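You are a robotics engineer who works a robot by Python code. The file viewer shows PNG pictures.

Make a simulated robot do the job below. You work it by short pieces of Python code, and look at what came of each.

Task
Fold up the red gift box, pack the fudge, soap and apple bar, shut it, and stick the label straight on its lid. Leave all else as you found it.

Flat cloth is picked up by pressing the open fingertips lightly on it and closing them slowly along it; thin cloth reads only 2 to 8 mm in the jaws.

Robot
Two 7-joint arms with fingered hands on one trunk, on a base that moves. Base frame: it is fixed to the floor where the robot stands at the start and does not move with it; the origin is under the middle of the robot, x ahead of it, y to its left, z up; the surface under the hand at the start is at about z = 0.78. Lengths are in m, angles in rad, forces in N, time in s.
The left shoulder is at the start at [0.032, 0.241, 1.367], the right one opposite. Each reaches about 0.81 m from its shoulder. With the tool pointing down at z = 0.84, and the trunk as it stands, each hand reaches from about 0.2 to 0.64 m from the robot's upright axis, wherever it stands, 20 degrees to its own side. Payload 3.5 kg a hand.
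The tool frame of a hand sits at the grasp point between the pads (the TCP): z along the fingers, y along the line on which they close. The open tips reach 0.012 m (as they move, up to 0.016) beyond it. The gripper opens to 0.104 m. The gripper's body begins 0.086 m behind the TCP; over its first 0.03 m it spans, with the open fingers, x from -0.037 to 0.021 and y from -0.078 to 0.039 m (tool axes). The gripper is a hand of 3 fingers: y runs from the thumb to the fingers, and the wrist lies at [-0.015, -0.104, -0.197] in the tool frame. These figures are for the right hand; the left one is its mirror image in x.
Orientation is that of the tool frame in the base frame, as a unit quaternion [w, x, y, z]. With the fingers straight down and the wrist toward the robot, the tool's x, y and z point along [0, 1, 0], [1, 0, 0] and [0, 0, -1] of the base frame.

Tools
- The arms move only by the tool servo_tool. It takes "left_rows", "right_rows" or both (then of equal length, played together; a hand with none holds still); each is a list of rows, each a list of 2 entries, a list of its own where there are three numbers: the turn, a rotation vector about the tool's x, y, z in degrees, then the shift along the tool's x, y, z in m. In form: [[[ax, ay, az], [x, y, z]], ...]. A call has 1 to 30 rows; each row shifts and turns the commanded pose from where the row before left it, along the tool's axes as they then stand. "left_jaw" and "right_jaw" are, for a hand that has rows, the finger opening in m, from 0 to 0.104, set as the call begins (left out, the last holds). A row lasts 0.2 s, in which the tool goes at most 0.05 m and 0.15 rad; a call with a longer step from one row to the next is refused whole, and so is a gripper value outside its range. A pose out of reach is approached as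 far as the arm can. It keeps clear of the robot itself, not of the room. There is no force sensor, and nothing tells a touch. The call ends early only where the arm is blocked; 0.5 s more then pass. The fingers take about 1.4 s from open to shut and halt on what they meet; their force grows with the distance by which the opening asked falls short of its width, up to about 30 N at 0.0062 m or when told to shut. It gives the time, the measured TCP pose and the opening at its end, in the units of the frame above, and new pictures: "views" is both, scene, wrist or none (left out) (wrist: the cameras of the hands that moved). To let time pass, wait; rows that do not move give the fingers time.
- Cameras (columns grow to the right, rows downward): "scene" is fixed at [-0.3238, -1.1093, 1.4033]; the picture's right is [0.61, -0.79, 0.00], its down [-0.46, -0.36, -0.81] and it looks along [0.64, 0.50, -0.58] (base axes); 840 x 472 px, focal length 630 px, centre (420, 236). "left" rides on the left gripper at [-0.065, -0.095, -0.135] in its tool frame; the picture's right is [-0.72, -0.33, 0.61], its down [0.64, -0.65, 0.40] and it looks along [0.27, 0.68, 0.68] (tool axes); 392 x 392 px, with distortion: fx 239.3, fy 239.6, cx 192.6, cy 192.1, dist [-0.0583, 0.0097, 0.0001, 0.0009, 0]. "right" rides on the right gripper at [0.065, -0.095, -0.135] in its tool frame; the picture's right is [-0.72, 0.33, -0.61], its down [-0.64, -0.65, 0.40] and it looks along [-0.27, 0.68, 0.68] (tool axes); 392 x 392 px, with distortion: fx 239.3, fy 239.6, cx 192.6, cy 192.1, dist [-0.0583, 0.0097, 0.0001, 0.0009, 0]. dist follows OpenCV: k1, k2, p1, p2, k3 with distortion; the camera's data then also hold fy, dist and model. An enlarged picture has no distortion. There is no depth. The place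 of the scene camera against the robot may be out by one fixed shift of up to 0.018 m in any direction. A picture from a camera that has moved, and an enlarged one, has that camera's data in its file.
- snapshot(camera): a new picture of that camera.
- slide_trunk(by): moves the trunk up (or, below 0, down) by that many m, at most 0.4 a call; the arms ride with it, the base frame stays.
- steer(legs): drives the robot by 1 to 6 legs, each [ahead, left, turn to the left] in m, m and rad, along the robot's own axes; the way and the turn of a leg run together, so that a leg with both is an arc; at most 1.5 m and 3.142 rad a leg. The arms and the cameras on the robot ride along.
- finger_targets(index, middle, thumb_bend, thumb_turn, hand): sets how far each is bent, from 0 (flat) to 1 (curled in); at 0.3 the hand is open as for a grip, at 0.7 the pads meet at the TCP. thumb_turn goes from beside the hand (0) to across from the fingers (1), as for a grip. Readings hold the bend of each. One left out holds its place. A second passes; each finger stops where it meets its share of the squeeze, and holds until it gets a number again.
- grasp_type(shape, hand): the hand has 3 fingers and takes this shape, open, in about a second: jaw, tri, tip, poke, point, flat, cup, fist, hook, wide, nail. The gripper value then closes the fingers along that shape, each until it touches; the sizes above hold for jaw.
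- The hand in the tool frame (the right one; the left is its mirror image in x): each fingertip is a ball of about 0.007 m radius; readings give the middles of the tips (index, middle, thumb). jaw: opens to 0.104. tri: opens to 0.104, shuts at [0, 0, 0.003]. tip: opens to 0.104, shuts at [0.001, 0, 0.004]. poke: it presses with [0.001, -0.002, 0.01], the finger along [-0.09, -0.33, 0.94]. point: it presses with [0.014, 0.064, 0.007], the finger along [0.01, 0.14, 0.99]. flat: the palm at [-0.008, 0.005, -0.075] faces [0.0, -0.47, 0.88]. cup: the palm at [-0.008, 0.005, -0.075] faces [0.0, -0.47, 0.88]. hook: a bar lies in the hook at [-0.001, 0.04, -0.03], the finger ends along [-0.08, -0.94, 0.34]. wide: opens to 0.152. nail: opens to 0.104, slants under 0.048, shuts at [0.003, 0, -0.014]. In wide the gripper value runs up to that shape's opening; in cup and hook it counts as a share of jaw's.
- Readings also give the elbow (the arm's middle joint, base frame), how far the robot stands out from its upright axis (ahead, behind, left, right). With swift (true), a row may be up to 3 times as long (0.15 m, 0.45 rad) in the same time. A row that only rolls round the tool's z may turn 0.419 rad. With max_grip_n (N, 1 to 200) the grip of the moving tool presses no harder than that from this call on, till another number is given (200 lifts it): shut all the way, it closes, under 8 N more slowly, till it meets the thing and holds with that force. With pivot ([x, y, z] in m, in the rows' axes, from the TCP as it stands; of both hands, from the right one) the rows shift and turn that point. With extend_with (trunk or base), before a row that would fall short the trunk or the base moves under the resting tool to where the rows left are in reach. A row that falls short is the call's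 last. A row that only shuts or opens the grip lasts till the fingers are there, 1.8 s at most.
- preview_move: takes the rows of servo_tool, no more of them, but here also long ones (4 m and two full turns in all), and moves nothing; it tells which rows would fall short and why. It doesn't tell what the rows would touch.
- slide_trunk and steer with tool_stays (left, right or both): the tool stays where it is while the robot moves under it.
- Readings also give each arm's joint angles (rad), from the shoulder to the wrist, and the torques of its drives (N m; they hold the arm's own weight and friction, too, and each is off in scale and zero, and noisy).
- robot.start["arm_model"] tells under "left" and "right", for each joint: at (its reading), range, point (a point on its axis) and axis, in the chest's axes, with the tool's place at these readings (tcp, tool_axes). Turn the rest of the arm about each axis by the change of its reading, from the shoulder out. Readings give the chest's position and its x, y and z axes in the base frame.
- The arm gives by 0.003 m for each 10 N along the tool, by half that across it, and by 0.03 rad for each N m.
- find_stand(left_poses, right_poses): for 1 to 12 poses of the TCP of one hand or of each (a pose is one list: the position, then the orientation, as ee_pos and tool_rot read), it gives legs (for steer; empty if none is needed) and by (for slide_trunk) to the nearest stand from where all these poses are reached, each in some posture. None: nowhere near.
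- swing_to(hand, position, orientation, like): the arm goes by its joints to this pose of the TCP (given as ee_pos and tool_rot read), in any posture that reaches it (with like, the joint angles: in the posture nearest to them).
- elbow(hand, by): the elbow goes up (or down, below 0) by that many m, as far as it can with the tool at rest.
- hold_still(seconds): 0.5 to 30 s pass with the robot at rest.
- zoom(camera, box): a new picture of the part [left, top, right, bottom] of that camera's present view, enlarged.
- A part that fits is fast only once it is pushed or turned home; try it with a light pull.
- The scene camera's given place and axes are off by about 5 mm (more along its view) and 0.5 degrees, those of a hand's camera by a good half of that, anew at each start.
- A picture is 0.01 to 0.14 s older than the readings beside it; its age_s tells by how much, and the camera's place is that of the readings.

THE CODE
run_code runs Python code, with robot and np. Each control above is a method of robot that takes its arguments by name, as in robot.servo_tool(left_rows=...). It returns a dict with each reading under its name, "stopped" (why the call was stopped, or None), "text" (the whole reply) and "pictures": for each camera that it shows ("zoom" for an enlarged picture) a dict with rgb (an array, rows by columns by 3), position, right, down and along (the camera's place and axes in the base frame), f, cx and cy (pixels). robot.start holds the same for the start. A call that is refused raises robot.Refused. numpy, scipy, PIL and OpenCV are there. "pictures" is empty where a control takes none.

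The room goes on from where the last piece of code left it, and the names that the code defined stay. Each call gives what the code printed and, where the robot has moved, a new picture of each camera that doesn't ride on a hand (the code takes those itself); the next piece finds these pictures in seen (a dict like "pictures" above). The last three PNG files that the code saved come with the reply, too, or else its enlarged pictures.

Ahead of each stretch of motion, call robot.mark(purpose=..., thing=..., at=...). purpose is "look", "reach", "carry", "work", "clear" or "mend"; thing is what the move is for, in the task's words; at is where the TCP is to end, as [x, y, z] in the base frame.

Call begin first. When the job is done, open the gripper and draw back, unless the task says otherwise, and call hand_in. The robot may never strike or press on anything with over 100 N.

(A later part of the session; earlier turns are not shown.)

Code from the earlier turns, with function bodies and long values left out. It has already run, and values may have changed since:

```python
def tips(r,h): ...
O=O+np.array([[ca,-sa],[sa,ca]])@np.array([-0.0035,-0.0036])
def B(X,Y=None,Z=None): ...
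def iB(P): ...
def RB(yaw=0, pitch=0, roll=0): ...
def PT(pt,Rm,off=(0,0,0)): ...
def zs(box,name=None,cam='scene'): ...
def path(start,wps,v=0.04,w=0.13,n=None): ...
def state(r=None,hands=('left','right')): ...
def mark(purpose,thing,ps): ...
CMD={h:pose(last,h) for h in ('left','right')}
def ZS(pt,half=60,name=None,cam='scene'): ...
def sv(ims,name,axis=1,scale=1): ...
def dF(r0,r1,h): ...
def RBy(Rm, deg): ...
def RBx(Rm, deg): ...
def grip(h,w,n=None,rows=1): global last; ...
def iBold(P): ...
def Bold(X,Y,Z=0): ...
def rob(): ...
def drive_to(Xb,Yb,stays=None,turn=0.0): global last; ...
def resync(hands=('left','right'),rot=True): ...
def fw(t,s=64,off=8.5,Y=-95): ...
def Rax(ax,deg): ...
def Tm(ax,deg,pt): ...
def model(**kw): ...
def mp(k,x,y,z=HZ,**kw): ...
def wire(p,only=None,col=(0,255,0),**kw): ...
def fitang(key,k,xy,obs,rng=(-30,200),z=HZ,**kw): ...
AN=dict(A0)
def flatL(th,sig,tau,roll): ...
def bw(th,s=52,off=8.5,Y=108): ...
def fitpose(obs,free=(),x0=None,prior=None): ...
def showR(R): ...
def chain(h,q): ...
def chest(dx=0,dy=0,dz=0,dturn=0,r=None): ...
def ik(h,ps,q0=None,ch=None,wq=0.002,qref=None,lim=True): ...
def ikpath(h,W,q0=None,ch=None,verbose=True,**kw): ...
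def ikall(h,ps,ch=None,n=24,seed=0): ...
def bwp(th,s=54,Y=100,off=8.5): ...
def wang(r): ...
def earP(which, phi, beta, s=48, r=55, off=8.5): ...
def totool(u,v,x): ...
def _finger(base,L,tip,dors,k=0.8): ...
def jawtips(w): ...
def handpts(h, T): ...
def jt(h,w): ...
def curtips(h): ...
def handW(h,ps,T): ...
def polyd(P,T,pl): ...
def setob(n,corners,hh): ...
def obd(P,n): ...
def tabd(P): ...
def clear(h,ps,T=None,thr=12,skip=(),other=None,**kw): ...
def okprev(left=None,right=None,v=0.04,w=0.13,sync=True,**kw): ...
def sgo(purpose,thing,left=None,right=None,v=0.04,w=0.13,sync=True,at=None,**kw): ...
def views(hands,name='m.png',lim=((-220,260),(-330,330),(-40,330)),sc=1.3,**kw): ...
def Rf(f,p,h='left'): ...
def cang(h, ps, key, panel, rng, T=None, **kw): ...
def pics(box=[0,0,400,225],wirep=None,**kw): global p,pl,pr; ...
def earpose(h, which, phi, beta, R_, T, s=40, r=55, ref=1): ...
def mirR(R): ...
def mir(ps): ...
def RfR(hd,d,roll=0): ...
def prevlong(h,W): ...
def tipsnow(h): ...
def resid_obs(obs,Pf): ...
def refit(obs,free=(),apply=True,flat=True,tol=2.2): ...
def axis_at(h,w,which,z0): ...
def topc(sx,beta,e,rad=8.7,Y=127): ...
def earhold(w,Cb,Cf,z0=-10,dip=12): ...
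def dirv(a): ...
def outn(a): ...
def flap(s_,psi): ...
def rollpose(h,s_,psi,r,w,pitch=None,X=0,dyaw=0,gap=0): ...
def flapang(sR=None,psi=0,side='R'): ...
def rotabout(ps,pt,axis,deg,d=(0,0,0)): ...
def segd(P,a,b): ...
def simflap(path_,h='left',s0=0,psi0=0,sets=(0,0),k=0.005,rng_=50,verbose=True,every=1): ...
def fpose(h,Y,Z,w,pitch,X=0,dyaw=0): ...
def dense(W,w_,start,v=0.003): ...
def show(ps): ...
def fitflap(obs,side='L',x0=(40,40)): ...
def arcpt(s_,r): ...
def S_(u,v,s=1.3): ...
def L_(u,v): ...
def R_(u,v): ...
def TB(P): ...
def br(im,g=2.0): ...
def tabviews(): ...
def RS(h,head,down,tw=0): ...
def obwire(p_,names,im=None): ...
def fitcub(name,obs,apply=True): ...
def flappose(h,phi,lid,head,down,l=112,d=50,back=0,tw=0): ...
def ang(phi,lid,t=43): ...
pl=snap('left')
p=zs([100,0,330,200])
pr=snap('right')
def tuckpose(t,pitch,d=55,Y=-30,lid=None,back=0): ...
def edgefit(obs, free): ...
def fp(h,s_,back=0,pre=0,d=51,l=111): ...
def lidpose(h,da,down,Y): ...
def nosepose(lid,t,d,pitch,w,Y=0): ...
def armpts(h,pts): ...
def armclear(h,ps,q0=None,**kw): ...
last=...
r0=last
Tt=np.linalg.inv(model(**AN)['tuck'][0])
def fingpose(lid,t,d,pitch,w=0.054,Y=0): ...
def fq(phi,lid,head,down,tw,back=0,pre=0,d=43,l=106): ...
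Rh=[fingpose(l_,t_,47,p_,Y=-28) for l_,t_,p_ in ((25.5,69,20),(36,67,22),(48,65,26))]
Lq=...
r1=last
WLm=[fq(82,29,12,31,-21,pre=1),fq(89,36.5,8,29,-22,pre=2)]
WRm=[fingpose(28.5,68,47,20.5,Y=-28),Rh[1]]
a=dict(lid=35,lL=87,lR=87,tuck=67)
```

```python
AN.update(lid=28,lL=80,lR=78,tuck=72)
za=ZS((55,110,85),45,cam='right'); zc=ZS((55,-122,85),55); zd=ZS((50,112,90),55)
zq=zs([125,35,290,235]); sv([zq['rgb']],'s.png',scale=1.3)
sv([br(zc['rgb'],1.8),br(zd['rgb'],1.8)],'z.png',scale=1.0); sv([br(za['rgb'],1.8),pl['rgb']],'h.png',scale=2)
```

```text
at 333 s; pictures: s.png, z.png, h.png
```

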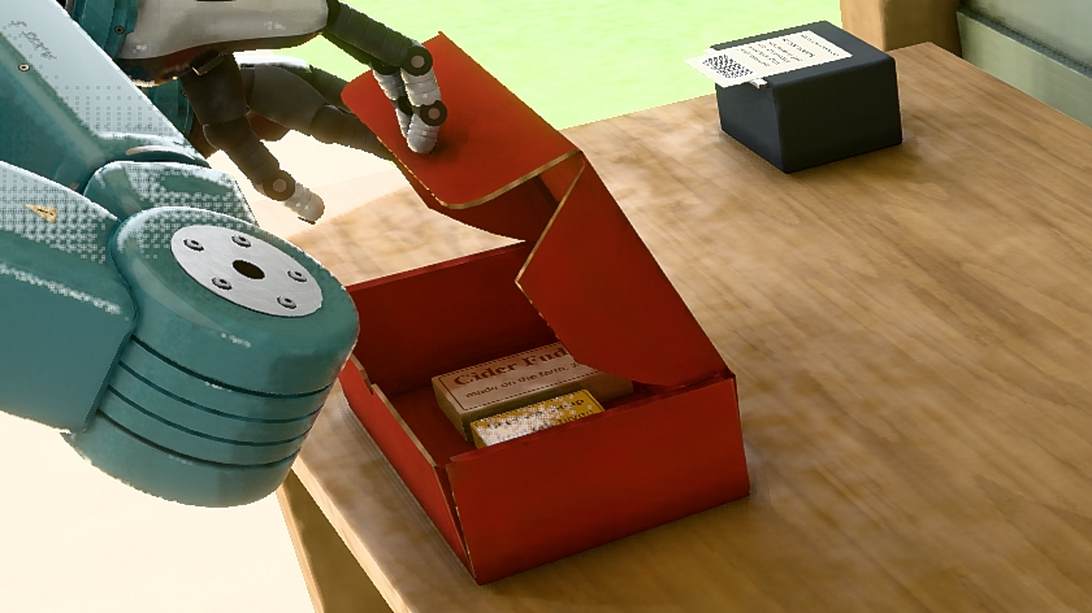

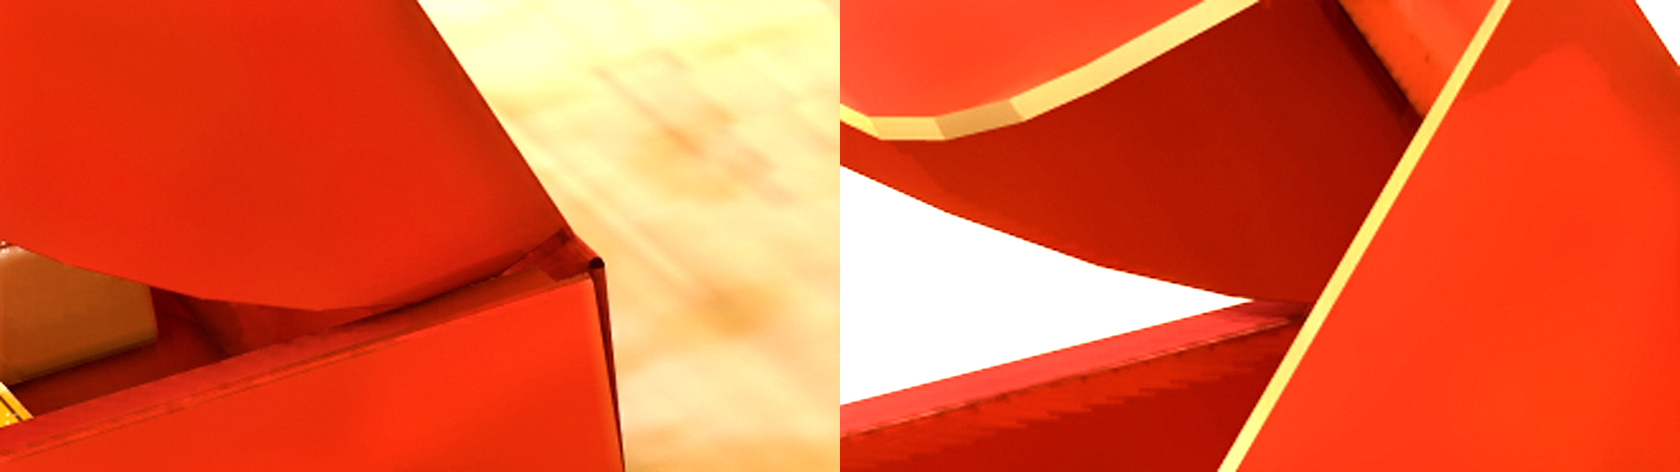

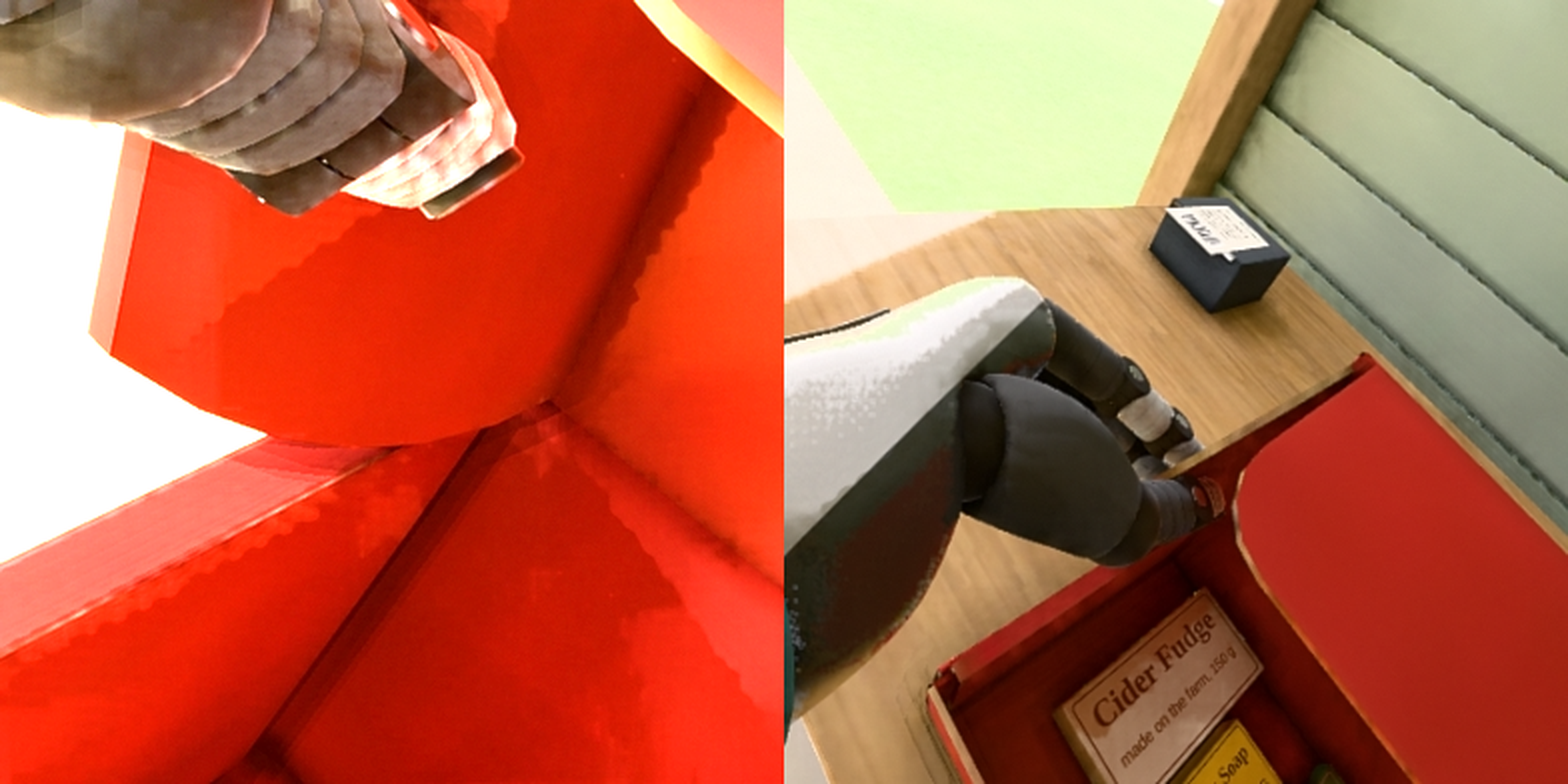

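```python
obs=[(zq,S_(749,494),'floor',(82,-126,0)),(zq,S_(478,585),'floor',(-82,-126,0)),(zq,S_(448,466),'sR',(-82,-203,0)),(zq,S_(436,467),'f',(-158.5,-122,1.4)),(zq,S_(736,374),'b',(159,-122,0)),
(zq,S_(576,152),'tuck',(317,-109,1.4)),(zq,S_(583,165),'lR',(310,-114,1.4)),(zq,S_(517,281),'lR',(286,-182,1.4)),(zq,S_(576,362),'lR',(227,-182,1.4)),(zq,S_(441,32),'lid',(317,114,0)),(zq,S_(428,206),'lL',(227,182,1.4)),(zq,S_(462,208),'tuck',(369,-109,1.4)),
(pl,L_(147,688),'f',(-158.5,122,1.4)),(pl,L_(581,353),'lid',(317,114,0)),(pl,L_(385,476),'lL',(286,182,1.4)),(pr,R_(993,153),'lid',(317,114,0)),(pr,R_(829,320),'lL',(227,182,1.4)),(pr,R_(1122,768),'f',(-158.5,-122,1.4))]
x=refit(obs,free=['f','b','lid','tuck','lL','lR'],apply=True)
sv([wire(zq,only=['tuck','lid','lR','lL','sR','floor','f'])],'s.png',scale=1.3)
state(); print(AN); print(rob(), TB(O))
M_=np.linalg.inv(model(**AN)['lL'][0]); print((np.c_[iB(tips(last,'left')),np.ones(3)]@M_.T)[:,:3].round(1))
```

```text
pose [-5.6 -8.3  0.5 -0.  -0.  -2.7] {'f': np.float64(85.0), 'b': np.float64(89.0), 'lid': np.float64(23.2), 'tuck': np.float64(82.9), 'lL': np.float64(80.7), 'lR': np.float64(76.2)} rms 1.89
  res [2.2, 1.4, 0.7, 1.2, 2.7, 2.0, 0.2, 2.2, 2.0, 0.4, 1.6, 11.2, 2.0, 2.0, 6.2, 1.4, 1.7, 4.6]
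t 332.6 stopped None
  left tcp [ -4.  116.3 155.3] err [1.6 1.8 6. ] rot err [-0.9 -0.7  0.4] w 0.0027 elbow [-357.  339.  158.]
    tips box [[3.8, 119.1, 158.7], [-3.0, 121.5, 142.4], [-5.3, 106.8, 158.7]] tool [[-6.4, 5.4, 3.1], [11.3, 7.2, 4.0], [-3.0, -9.5, 2.0]]
    q [0.435, 0.337, -0.887, 2.087, -0.494, -1.463, 2.457] tau [0.5, -0.12, -2.26, 0.25, 2.73, -0.32, -0.47]
  right tcp [-73.  -26.6 209.7] err [-0.5 -1.1  0.6] rot err [-0.  -0.3  0. ] w 0.0547 elbow [-213. -299.  253.]
    tips box [[-38.7, -20.4, 219.1], [-42.3, -38.1, 219.0], [-104.3, -26.6, 193.9]] tool [[6.3, 35.3, 4.1], [-11.4, 31.9, 2.9], [0.1, -35.0, 2.9]]
    q [1.014, 0.37, -1.281, 2.328, -0.04, -1.962, 1.299] tau [8.28, -0.87, 3.44, 2.79, -0.19, 0.14, 0.12]
{'f': 86, 'b': 84.5, 'lid': 28, 'tuck': 72, 'efL': 90, 'efR': 90, 'ebL': 90, 'ebR': 90, 'sL': 90, 'sR': 90, 'mL': 90.0, 'mR': 90, 'iL': 90.0, 'iR': 90, 'lL': 80, 'lR': 78}
(array([-516.,   18.]), np.float64(1.5)) [134.64356079 -73.51545567]
[[265.  161.9   4.7]
 [252.5 174.7   4.5]
 [268.4 168.   18.3]]
at 333 s; pictures: s.png
```

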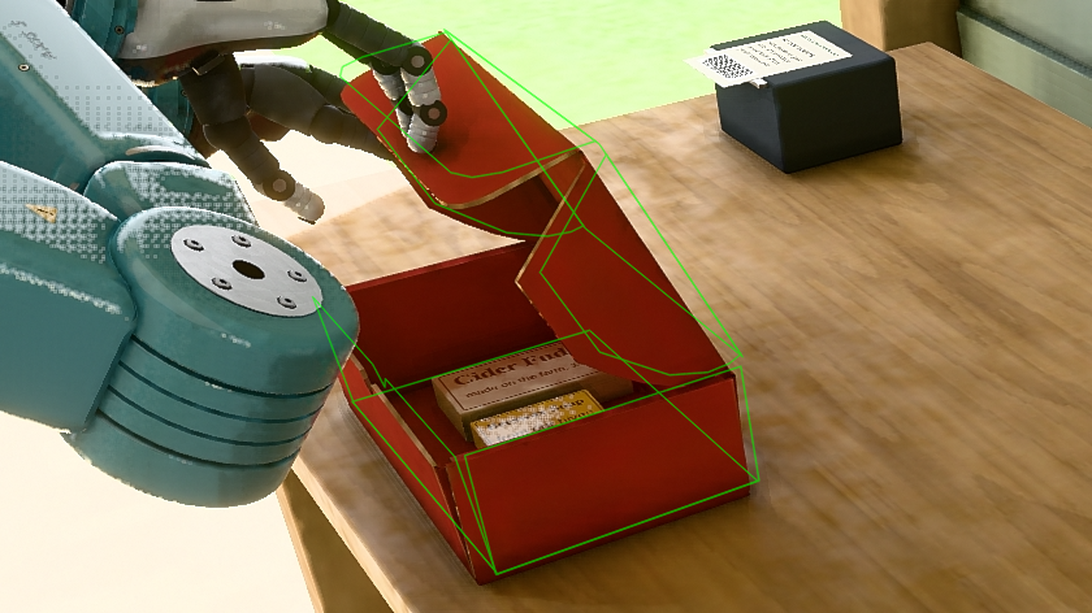

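```python
AN.update(tuck=75)
o2=[o for i,o in enumerate(obs) if i not in (11,14,17)]
x=refit(o2,free=['f','b','lid','lL','lR'],apply=True)
sv([wire(zq,only=['tuck','lid','lR','lL','sR','floor','f'])],'s.png',scale=1.3)
state(); print(AN)
M_=np.linalg.inv(model(**AN)['lL'][0]); print((np.c_[iB(tips(last,'left')),np.ones(3)]@M_.T)[:,:3].round(1)); print(show(CMD['left']))
```

```text
pose [-6.5 -7.   0.1  0.  -0.  -2.1] {'f': np.float64(85.4), 'b': np.float64(87.7), 'lid': np.float64(24.2), 'lL': np.float64(82.2), 'lR': np.float64(78.3)} rms 0.62
  res [1.3, 1.5, 0.4, 0.5, 1.4, 1.1, 1.9, 0.6, 0.5, 0.3, 1.8, 0.4, 1.0, 1.8, 1.0]
  applied
t 332.6 stopped None
  left tcp [ -2.1 123.3 155.3] err [1.5 1.9 6. ] rot err [-0.9 -0.7  0.4] w 0.0027 elbow [-364.  333.  158.]
    tips box [[5.5, 126.4, 158.7], [-1.4, 128.5, 142.4], [-3.1, 113.7, 158.7]] tool [[-6.4, 5.4, 3.1], [11.3, 7.2, 4.0], [-3.0, -9.5, 2.0]]
    q [0.435, 0.337, -0.887, 2.087, -0.494, -1.463, 2.457] tau [0.5, -0.12, -2.26, 0.25, 2.73, -0.32, -0.47]
  right tcp [-65.7 -22.1 209.7] err [-0.5 -1.2  0.6] rot err [-0.  -0.3  0. ] w 0.0547 elbow [-195. -300.  253.]
    tips box [[-31.7, -14.6, 219.1], [-34.7, -32.4, 219.0], [-97.1, -23.2, 193.9]] tool [[6.3, 35.3, 4.1], [-11.4, 31.9, 2.9], [0.1, -35.0, 2.9]]
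    q [1.014, 0.37, -1.281, 2.328, -0.04, -1.962, 1.299] tau [8.28, -0.87, 3.44, 2.79, -0.19, 0.14, 0.12]
{'f': np.float64(85.40379334532379), 'b': np.float64(87.73055288944957), 'lid': np.float64(24.249056308623327), 'tuck': 75, 'efL': 90, 'efR': 90, 'ebL': 90, 'ebR': 90, 'sL': 90, 'sR': 90, 'mL': 90.0, 'mR': 90, 'iL': 90.0, 'iR': 90, 'lL': np.float64(82.16853433156246), 'lR': np.float64(78.28050226126878)}
[[262.  158.5  -5. ]
 [249.4 171.1  -5.4]
 [265.2 164.6   8.6]]
([-3.7, 121.4, 149.3], 'z', [0.77, -0.46, -0.45], 'y', [0.42, 0.89, -0.18])
at 333 s; pictures: s.png
```

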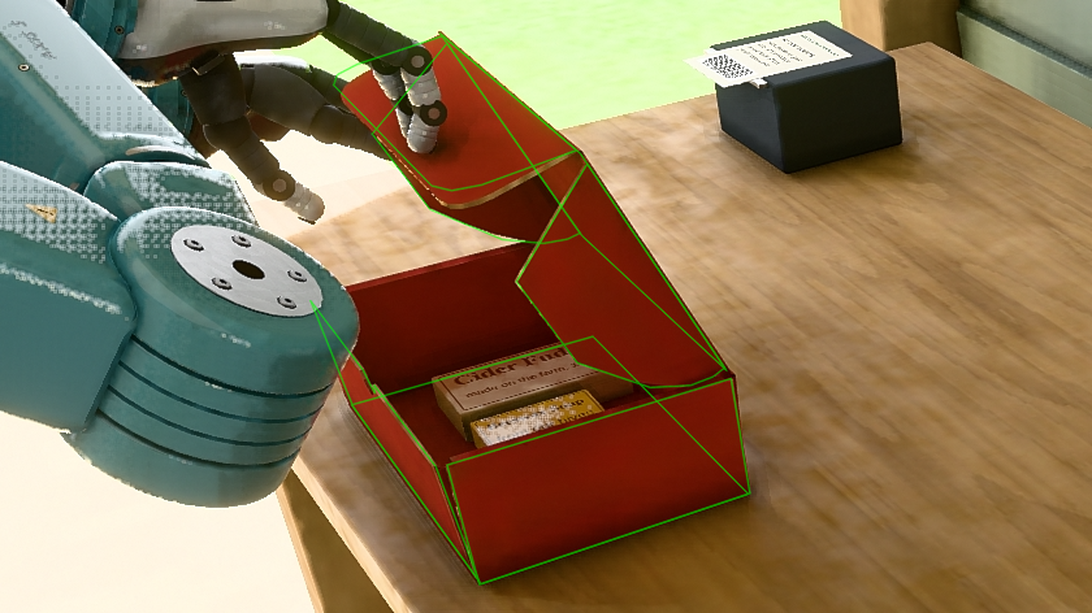

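```python
def fq2(h,phi,lid,head,down,tw,back=0,pre=0,d=41,l=106): return fp(h,(phi,lid,head,down,tw),back=back,pre=pre,d=d,l=l)
WRr=[(B(-55,-40,246),RB(0,20,0)),(B(-32,-140,250),RB(-20,8,20)),(B(-28,-178,215),RB(-52,-12,44)),fq2('right',73,21.5,18,34,-20,back=52),fq2('right',73,21.5,18,34,-20)]
WLr=[(B(-2,124,158),CMD['left'][1]),fq2('left',75,21.5,18,34,-20)]
pth=path(CMD['right'],WRr,0.012,0.1)
for i,ps in enumerate(pth): 
    c=clear('right',ps,jt('right',0.036),thr=12,other=(WLr[-1],None),tuck=53,lid=21.5,lR=73)
    if c: print(i,iB(ps[0]).round(),c)
okprev(left=WLr,right=WRr,v=0.025,w=0.14,sync=False)
```

```text
0 [-62. -25. 222.] {'tuck': 'i2 -9'}
1 [-59. -30. 235.] {'tuck': 'i3 -8'}
2 [-57. -35. 243.] {'tuck': 'i3 -7'}
3 [-54. -42. 246.] {'tuck': 'm3 -6'}
4 [-52. -51. 247.] {'tuck': 'm3 -5'}
5 [-49. -62. 248.] {'tuck': 'm3 -4'}
6 [-46. -75. 249.] {'tuck': 'm3 -4'}
7 [-43. -88. 249.] {'tuck': 'm3 -3'}
8 [ -40. -101.  249.] {'tuck': 'i3 1'}
9 [ -37. -114.  250.] {'tuck': 'i3 3'}
23 [ -16. -148.  187.] {'lR': 't3 9'}
24 [  -9. -142.  181.] {'lR': 't3 6'}
25 [  -0. -135.  175.] {'lR': 't3 10'}
19 rows: every row is in reach
at 333 s; pictures: scene
```

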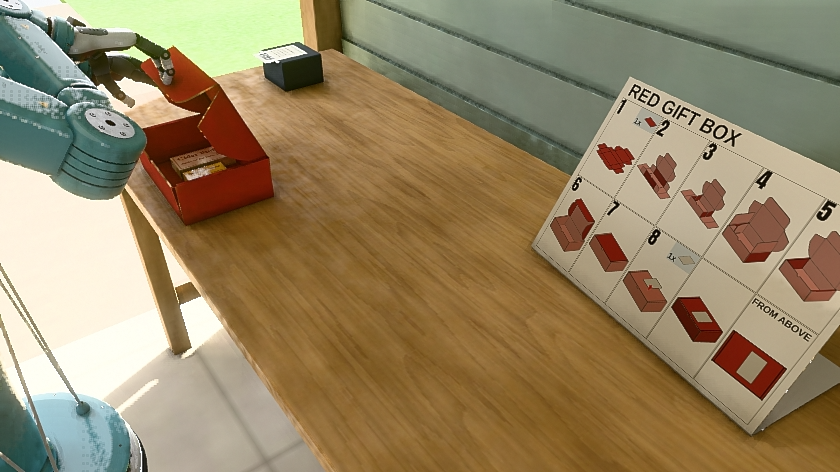

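```python
WRr=[(B(-62,-30,250),RB(0,21,0)),(B(-52,-70,263),RB(-4,18,4)),(B(-32,-150,260),RB(-22,8,22)),(B(-28,-180,215),RB(-52,-12,44)),fq2('right',75,22.5,18,34,-20,back=52),fq2('right',75,22.5,18,34,-20)]
WLr=[(B(-2,124,158),CMD['left'][1]),fq2('left',76,22.5,18,34,-20)]
sgo('mend','red gift box: right lid flap',left=WLr[:1],right=WRr[:5],rj=0.036,v=0.025,w=0.14,sync=False,at=WRr[-1],quiet=True)
mark('mend','red gift box: lid flaps',WRr[-1]); grip('left',0.02)
sgo(None,None,left=WLr[1:],right=WRr[5:],v=0.015,w=0.1)
AN.update(lid=22.5,tuck=55,lL=75,lR=75)
pics([100,20,330,240],wirep=['tuck','lid','lR','lL','sR','floor','f'])
sv([wire(pl,only=['lL','lid','mL','f']),wire(pr,only=['lid','lR','mR','f'])],'h.png',scale=2)
```

```text
14 rows: every row is in reach
grip left 0.0216 None t 337.5
4 rows: every row is in reach
t 338.8 stopped None
  left tcp [  8.3 126.7 166. ] err [ 0.4  0.8 -0.9] rot err [ 0.1 -0.1 -0. ] w 0.0209 elbow [-343.  363.  178.]
    tips box [[22.8, 137.0, 165.5], [14.5, 139.9, 150.9], [0.1, 110.9, 167.3]] tool [[-5.5, 16.5, 3.6], [11.5, 17.0, 4.3], [0.6, -17.6, 3.1]]
    q [0.52, 0.438, -0.817, 2.133, -0.166, -1.401, 2.279] tau [7.75, 1.27, 3.34, 4.1, -0.49, 0.62, 0.04]
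  right tcp [   8.2 -127.   168.4] err [ 0.1 -0.4  1.5] rot err [-0.5 -0.1 -0.1] w 0.034 elbow [-387. -284.  137.]
    tips box [[28.1, -144.1, 166.7], [18.8, -146.9, 152.5], [-3.9, -103.8, 172.2]] tool [[6.2, 25.3, 4.1], [-11.0, 25.0, 4.0], [0.8, -26.2, 3.2]]
    q [0.169, 0.211, -0.363, 2.262, -0.276, -1.347, 1.881] tau [5.59, -0.12, 1.08, 5.6, -0.17, 0.66, 0.05]
at 339 s; pictures: scene, s.png, h.png
```

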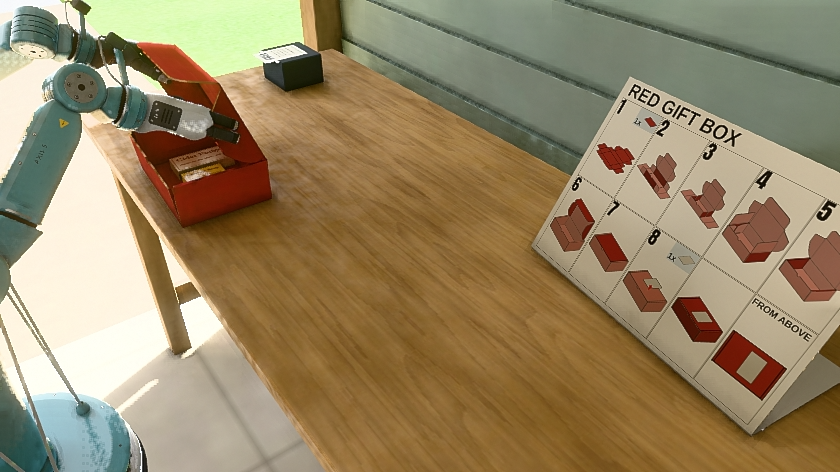

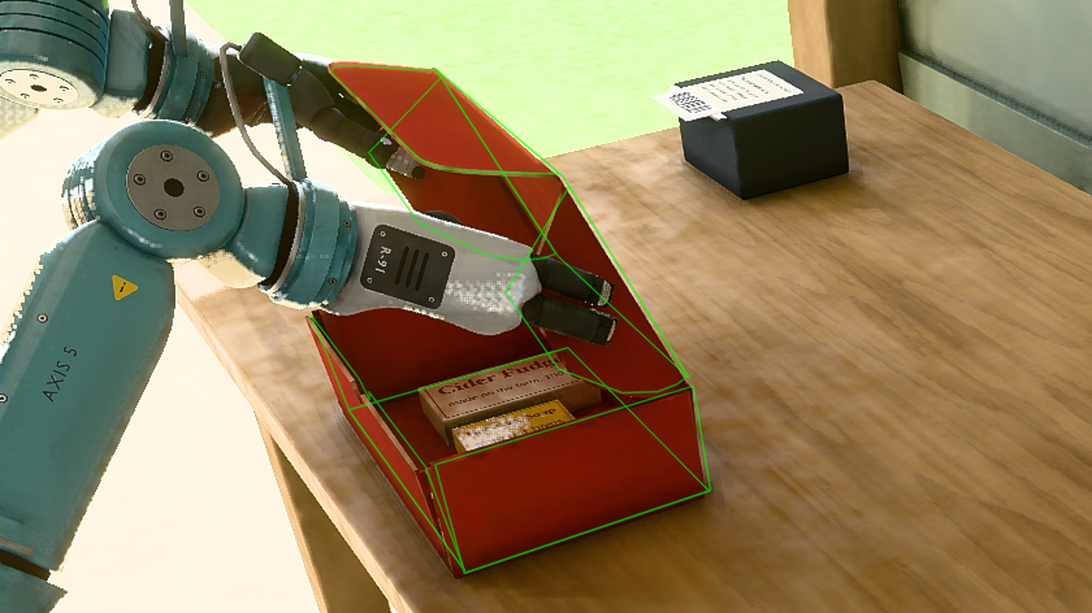

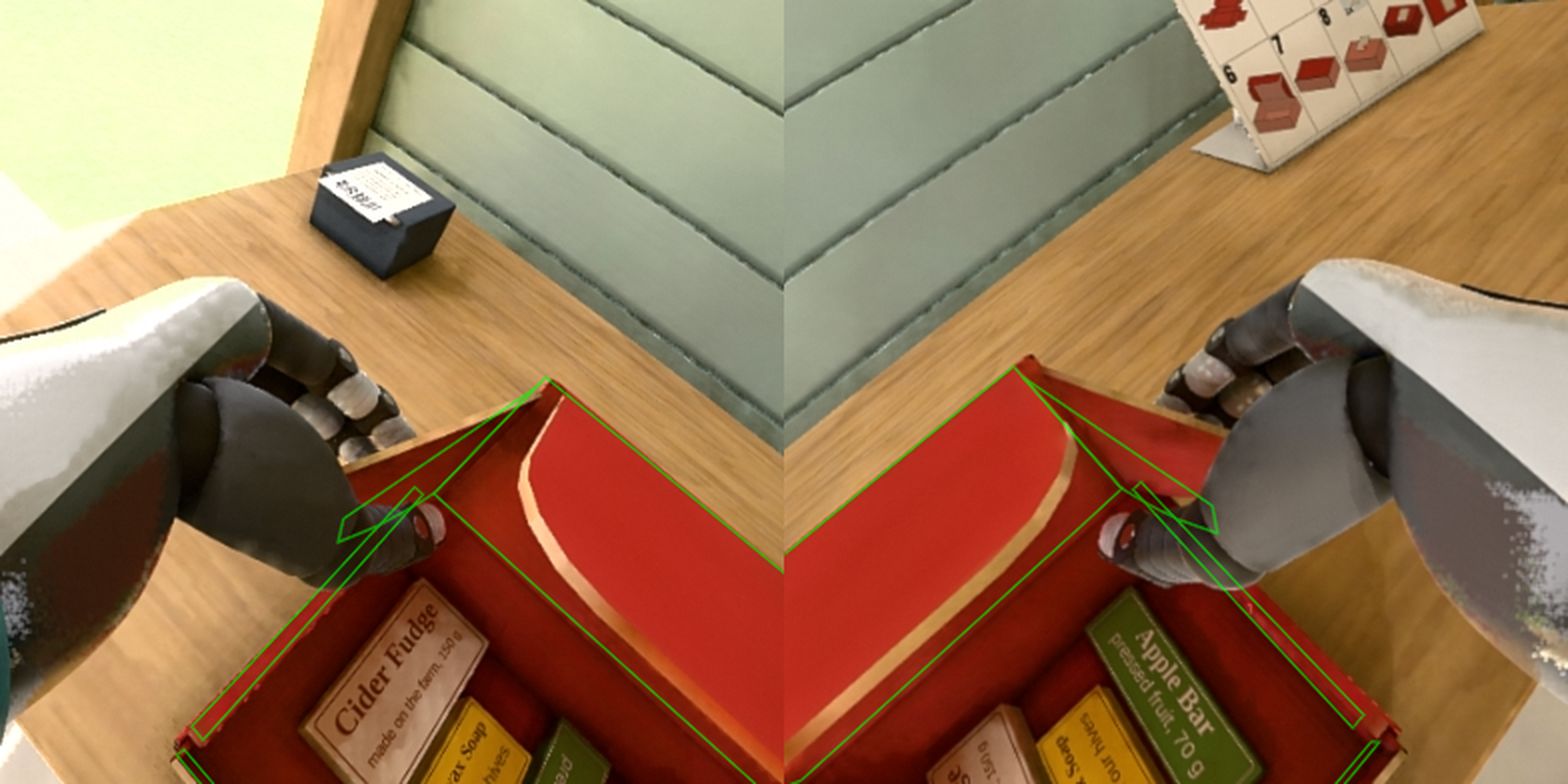

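```python
AN.update(lL=60,lR=58)
obs=[(p,S_(708,493),'floor',(82,-126,0)),(p,S_(459,577),'floor',(-82,-126,0)),(p,S_(430,469),'sR',(-82,-203,0)),(p,S_(418,470),'f',(-158.5,-122,1.4)),(p,S_(693,384),'b',(159,-122,0)),(p,S_(306,313),'f',(-158.5,122,1.4)),
(p,S_(564,176),'lid',(317,-114,0)),(p,S_(436,68),'lid',(317,114,0)),(pl,L_(174,755),'f',(-158.5,122,1.4)),(pl,L_(549,380),'lid',(317,114,0)),(pr,R_(1032,356),'lid',(317,-114,0)),(pr,R_(1404,750),'f',(-158.5,-122,1.4))]
x=refit(obs,free=['f','b','lid'],apply=True); print(show(CMD['left']),show(CMD['right']))
l0=AN['lid']
W_={h:[fq2(h,74,l0,18,34,-20)] for h in ('left','right')}
sgo('mend','red gift box: fold the lid flaps in again',left=W_['left'],right=W_['right'],lj=0.0,rj=0.0,v=0.0015,w=0.02,max_grip_n=10)
r1=last
W_={h:[fq2(h,86,l0-2,10,34,-24,pre=3),fq2(h,98,l0-2,4,34,-26,pre=5)] for h in ('left','right')}
sgo(None,None,left=W_['left'],right=W_['right'],v=0.006,w=0.06)
print(dF(r1,last,'left'),dF(r1,last,'right'))
AN.update(lL=96,lR=96,lid=l0-2)
pics([100,20,330,240],wirep=['tuck','lid','lR','lL','sR','floor','f'])
sv([wire(pl,only=['lL','lid','mL','f']),wire(pr,only=['lid','lR','mR','f'])],'h.png',scale=2)
```

```text
pose [-1.9 -2.7  0.2  0.  -0.  -0.7] {'f': np.float64(84.1), 'b': np.float64(87.4), 'lid': np.float64(23.0)} rms 1.11
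  res [2.4, 1.2, 0.5, 0.9, 1.3, 2.5, 2.0, 0.6, 2.4, 1.7, 3.2, 3.9]
  applied
([8.2, 128.7, 166.9], 'z', [0.64, -0.56, -0.53], 'y', [0.55, 0.81, -0.19]) ([11.5, -123.8, 166.9], 'z', [0.63, 0.57, -0.53], 'y', [0.57, -0.8, -0.19])
4 rows: every row is in reach
t 340.2 stopped None
  left tcp [  9.4 127.  166.8] err [ 0.9 -0.3  0. ] rot err [-0.2 -0.1 -0.2] w 0.0074 elbow [-345.  362.  178.]
    tips box [[21.6, 133.6, 167.4], [15.5, 142.2, 152.4], [6.6, 120.7, 166.4]] tool [[-5.9, 12.0, 3.8], [11.2, 18.5, 2.9], [0.7, -6.6, 2.0]]
    q [0.522, 0.438, -0.817, 2.131, -0.162, -1.395, 2.276] tau [8.19, 0.56, 3.11, 3.91, -0.53, 0.6, 0.01]
  right tcp [   7.6 -127.1  167.1] err [-0.9  0.2  0.3] rot err [-0.2 -0.2 -0.1] w 0.0148 elbow [-387. -286.  136.]
    tips box [[24.3, -138.4, 166.2], [18.2, -147.0, 151.2], [4.5, -117.6, 168.5]] tool [[6.2, 18.6, 4.8], [-11.0, 25.0, 4.0], [1.2, -9.7, 2.6]]
    q [0.154, 0.211, -0.358, 2.274, -0.283, -1.347, 1.883] tau [5.21, -0.21, 0.71, 5.64, -0.29, 0.67, 0.05]
4 rows: every row is in reach
t 341.6 stopped None
  left tcp [ 11.4 109.7 168.6] err [ 1.2  4.7 -0.2] rot err [-0.9 -0.1 -0.2] w 0.009 elbow [-332.  319.  165.]
    tips box [[22.9, 119.1, 168.3], [13.4, 122.2, 153.6], [11.2, 106.2, 169.9]] tool [[-5.8, 13.1, 4.0], [11.8, 15.4, 3.1], [-1.1, -3.5, 0.9]]
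    q [0.529, 0.278, -0.852, 2.077, -0.323, -1.559, 2.372] tau [8.73, -4.55, -0.58, 5.19, 0.76, 2.18, -0.16]
  right tcp [   8.3 -109.7  169.7] err [-1.9 -4.7  0.9] rot err [-0.9 -0.1  0.2] w 0.0143 elbow [-366. -265.  137.]
    tips box [[21.6, -122.8, 168.7], [12.5, -126.4, 153.8], [8.7, -109.0, 171.2]] tool [[6.2, 17.3, 3.8], [-11.4, 20.3, 3.2], [1.5, -0.8, -0.1]]
    q [0.232, 0.164, -0.51, 2.225, -0.473, -1.501, 2.112] tau [7.08, -3.81, -2.35, 6.06, 1.14, 1.78, -0.04]
[-0.   9.7 -0.2] [-1.3 -8.4 -0.4]
at 342 s; pictures: scene, s.png, h.png
```

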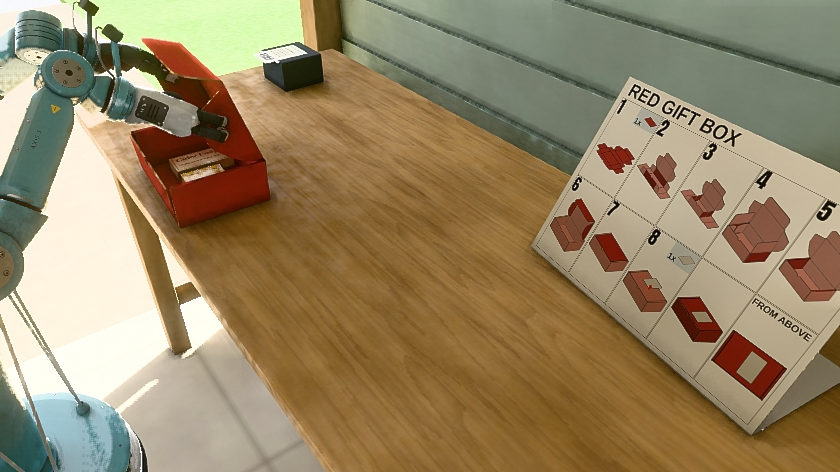

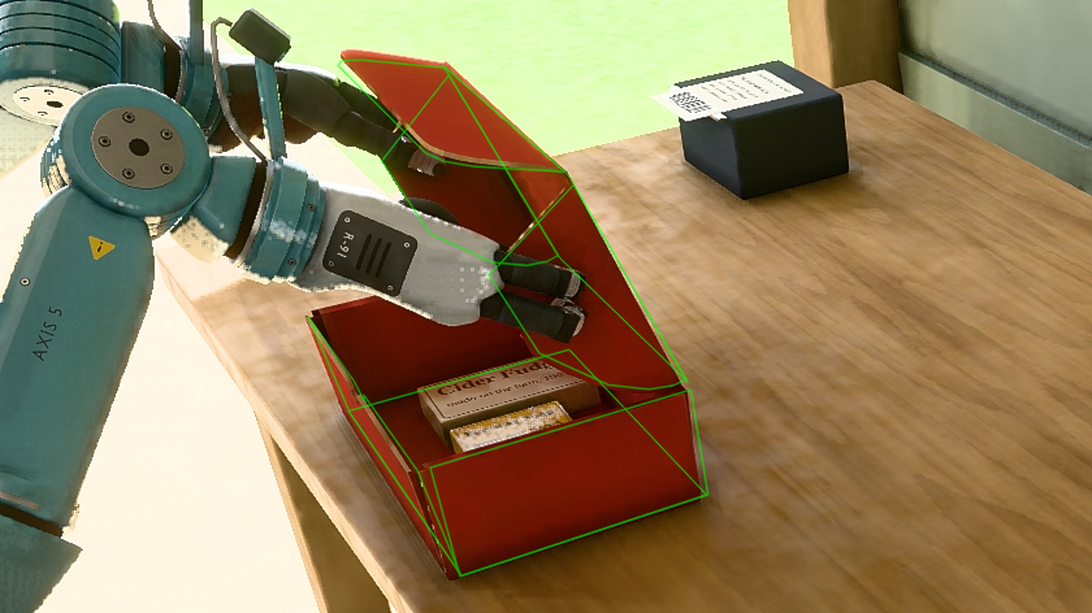

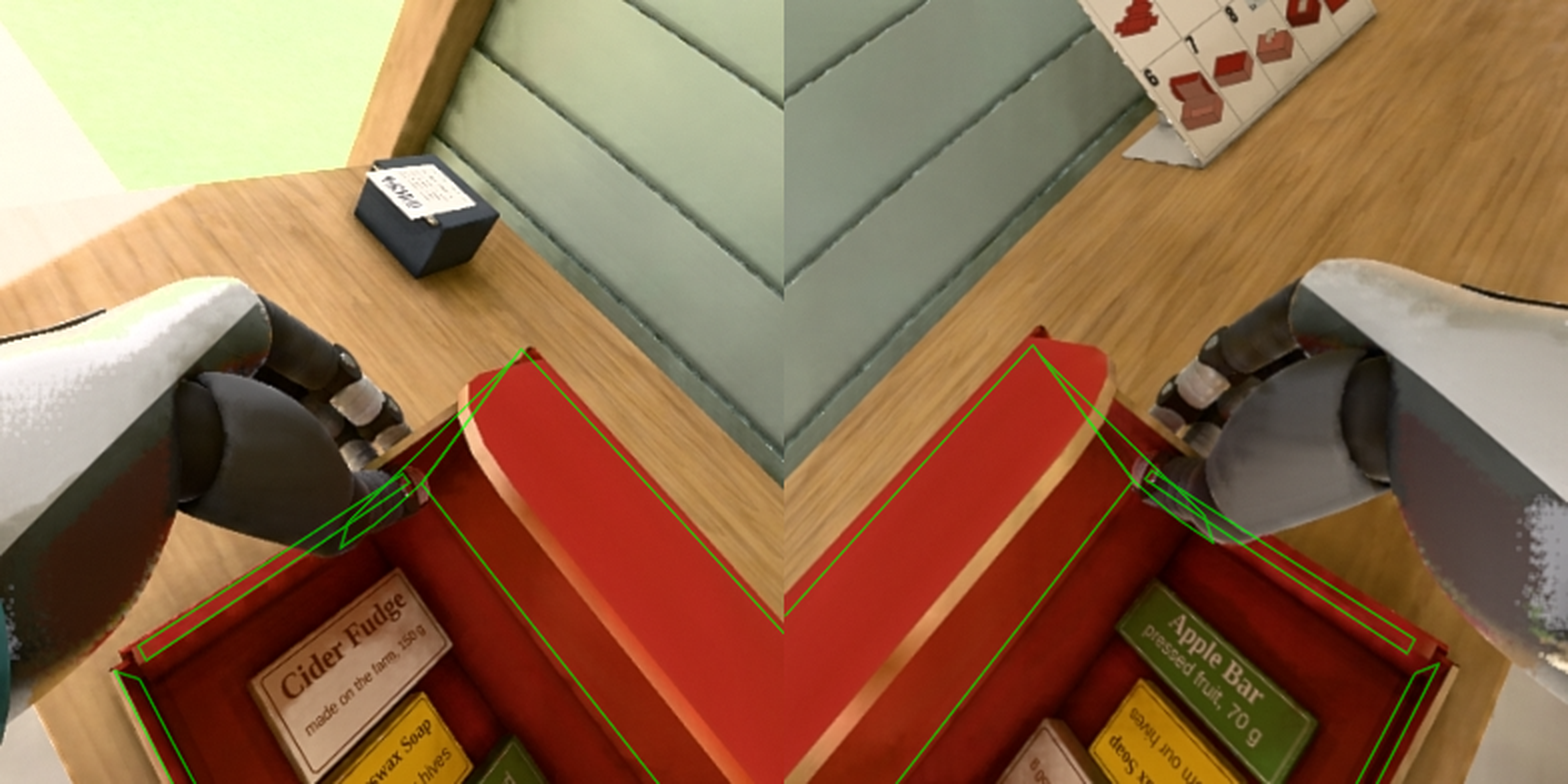

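```python
HG=mp('lid',159,0,1.4); P0={h:iB(CMD[h][0]) for h in CMD}; print(HG,P0)
def lidpose(h,da,down,Y,tw=-26):
    v=P0[h]-HG; c,s_=np.cos(np.radians(da)),np.sin(np.radians(da))
    return (B(HG[0]+v[0]*c-v[2]*s_,Y if h=='left' else -Y,HG[2]+v[0]*s_+v[2]*c),RS(h,4,down,tw))
WLl=[lidpose('left',0,34,99),lidpose('left',14,31,99)]; WRl=[lidpose('right',0,34,95),lidpose('right',14,31,95)]
print(clear('left',WLl[-1],thr=60,skip=('lL','lid'),other=(WRl[-1],None),lid=35))
sgo('mend','red gift box: lower the lid with its flaps inside',left=WLl,right=WRl,v=0.006,w=0.06,at=lidpose('left',30,28,99))
print(dF(r1,last,'left'),dF(r1,last,'right'))
AN.update(lid=AN['lid']+13)
pics([100,20,330,240],wirep=['tuck','lid','lR','lL','sR','floor','f'])
sv([wire(pl,only=['lL','lid','mL','f']),wire(pr,only=['lid','lR','mR','f'])],'h.png',scale=2)
```

```text
[84.60139556  0.         79.3168143 ] {'left': array([ 10.13088554, 105.00638713, 168.8478163 ]), 'right': array([  10.13088554, -105.00638713,  168.8478163 ])}
{'tuck': 't1 11', 'efL': 'm2 54', 'ebL': 'm2 60', 'sL': 'm2 45', 'mL': 'm2 44', 'iL': 'm2 46'}
7 rows: every row is in reach
t 343.6 stopped None
  left tcp [-10.3 103.4 149.9] err [-1.   4.4  1.7] rot err [-1.4 -0.3 -0. ] w 0.011 elbow [-356.  322.  157.]
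    tips box [[1.8, 115.2, 149.6], [-7.3, 116.2, 135.8], [-11.4, 99.1, 149.0]] tool [[-5.6, 15.6, 3.7], [11.0, 15.6, 2.8], [1.2, -4.0, 1.6]]
    q [0.456, 0.309, -0.923, 2.087, -0.447, -1.496, 2.466] tau [6.33, -3.14, -1.29, 4.23, 1.43, 2.2, -0.33]
  right tcp [ -6.6 -99.9 152.3] err [ 2.7 -4.9  4.1] rot err [-1.1  0.3 -0. ] w 0.0158 elbow [-379. -288.  136.]
    tips box [[10.4, -116.5, 151.6], [-1.5, -116.6, 136.6], [-7.0, -97.0, 152.3]] tool [[7.5, 22.0, 5.2], [-11.4, 20.3, 3.2], [-0.1, -2.7, 1.1]]
    q [0.188, 0.25, -0.639, 2.215, -0.574, -1.445, 2.297] tau [3.64, -3.06, -2.43, 5.25, 1.61, 1.62, -0.26]
[-0.4 11.1  3.8] [-0.2 -9.   3.4]
at 344 s; pictures: scene, s.png, h.png
```

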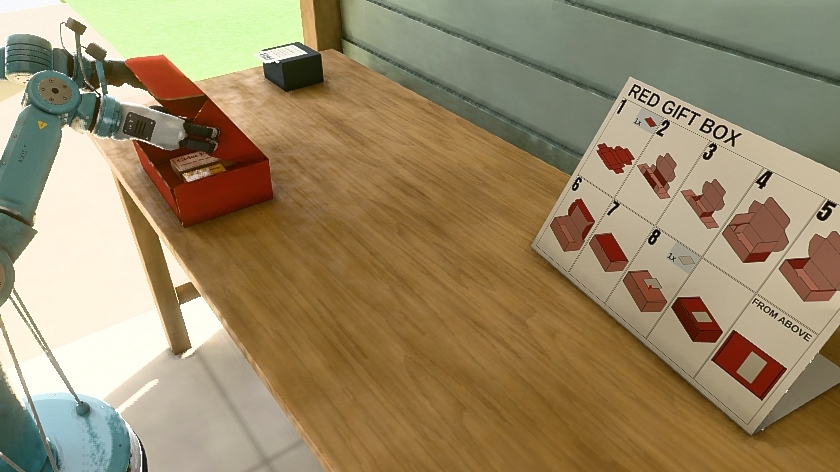

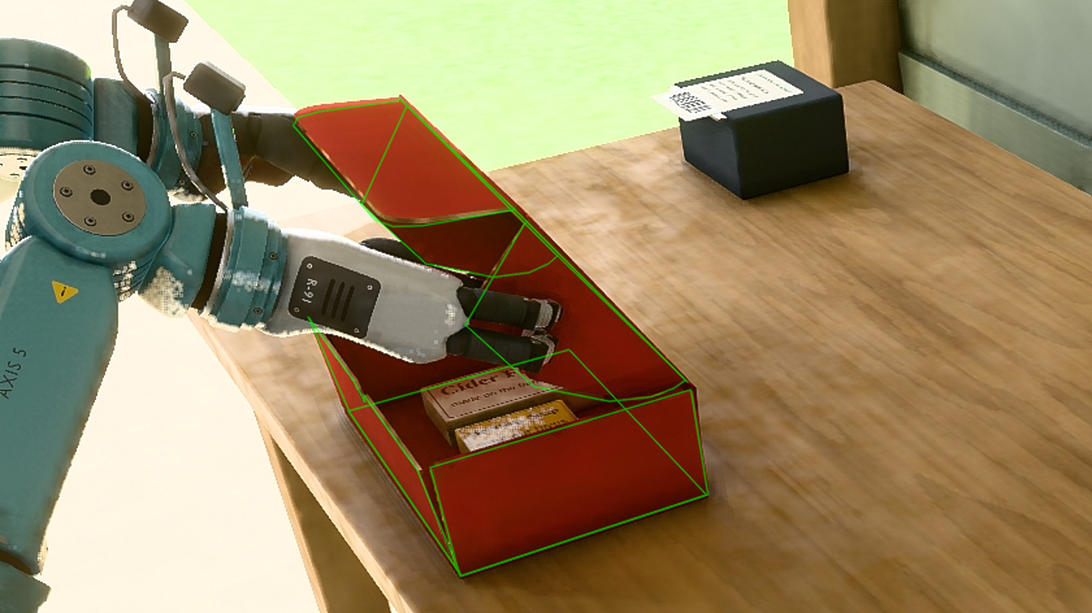

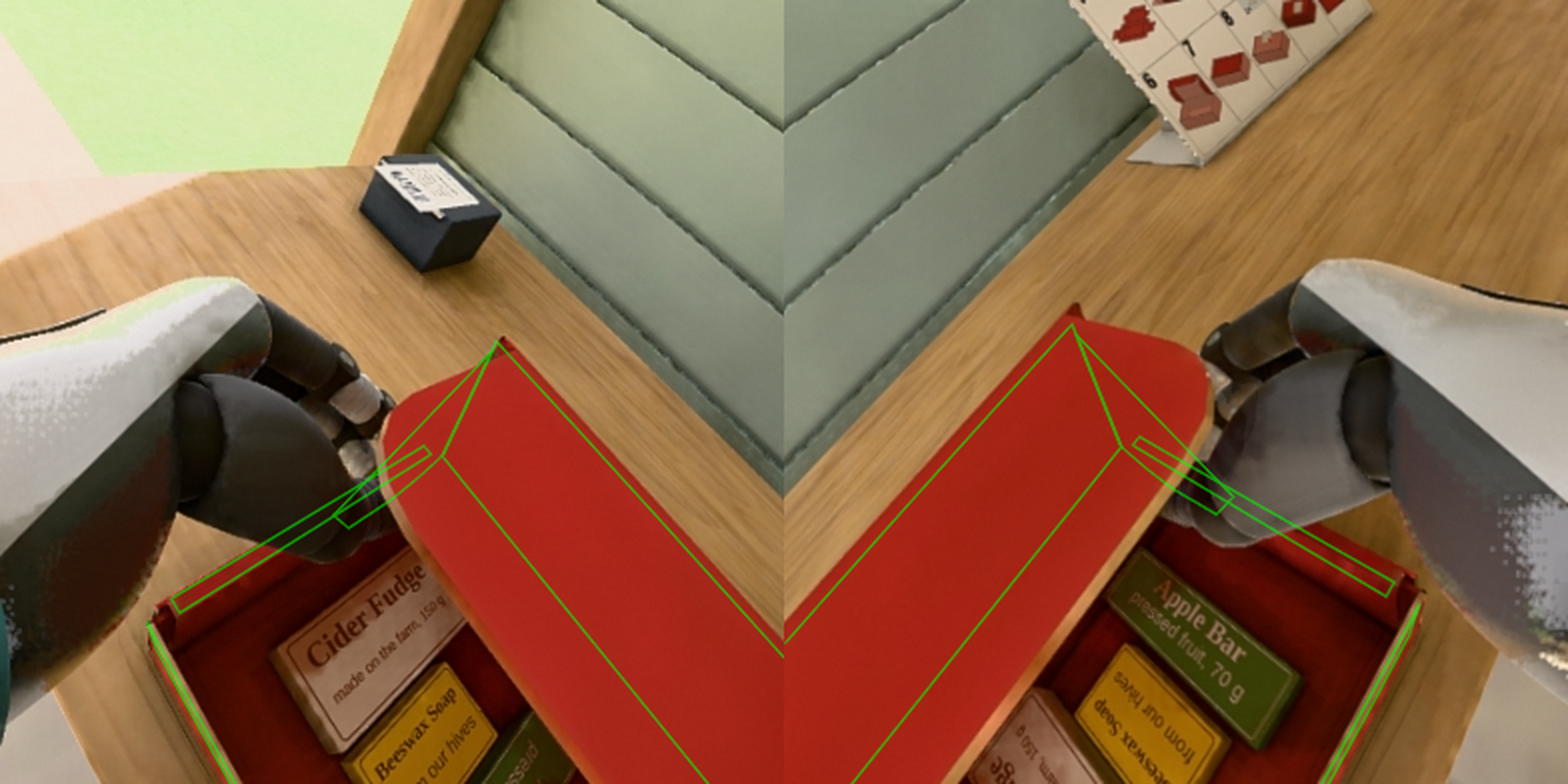

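```python
WLl=[lidpose('left',27,28,101),lidpose('left',30,27,111)]; WRl=[lidpose('right',27,28,97),lidpose('right',30,27,107)]
sgo('mend','red gift box: lower the lid with its flaps inside',left=WLl,right=WRl,v=0.007,w=0.06)
print(dF(r1,last,'left'),dF(r1,last,'right'))
AN.update(lid=AN['lid']+15,lL=88,lR=88)
pics([100,20,330,240],wirep=['tuck','lid','lR','lL','sR','floor','f'])
sv([wire(pl,only=['tuck','lid','mL','f']),wire(pr,only=['lid','tuck','mR','f'])],'h.png',scale=2)
for h,k in (('left','lL'),('right','lR')):
    M_=np.linalg.inv(model(**AN)[k][0]); print((np.c_[iB(tips(last,h)),np.ones(3)]@M_.T)[:,:3].round(1))
```

```text
6 rows: every row is in reach
t 345.6 stopped None
  left tcp [-24.  111.6 119.4] err [ 0.6  0.6 -0.2] rot err [-0.6 -0.  -0. ] w 0.0092 elbow [-389.  342.  151.]
    tips box [[-12.4, 120.4, 121.3], [-20.6, 122.9, 106.2], [-23.8, 106.7, 119.8]] tool [[-6.7, 12.5, 3.9], [10.6, 14.0, 2.6], [-0.6, -4.2, 2.4]]
    q [0.353, 0.375, -0.953, 2.063, -0.574, -1.349, 2.583] tau [5.65, -0.22, 1.53, 3.19, 0.0, 0.39, -0.18]
  right tcp [ -24.9 -110.3  122.4] err [-0.3 -3.3  2.8] rot err [-0.6  0.2 -0.2] w 0.0127 elbow [-413. -313.  138.]
    tips box [[-12.1, -121.7, 122.5], [-18.5, -126.8, 107.0], [-24.2, -107.3, 122.9]] tool [[5.5, 15.7, 4.4], [-11.4, 20.3, 3.2], [0.9, -2.4, 1.8]]
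    q [0.068, 0.328, -0.658, 2.18, -0.682, -1.272, 2.452] tau [3.32, -1.46, -0.49, 4.88, 0.14, 0.96, -0.05]
[3.5 0.7 2.1] [ 0.5 -2.4  1.6]
[[258.2 150.7  -3.7]
 [253.7 167.4  -5.6]
 [265.4 159.2  10.3]]
[[ 258.8 -149.6   -5. ]
 [ 252.8 -165.5   -9.7]
 [ 267.9 -157.2    9.6]]
at 346 s; pictures: scene, s.png, h.png
```

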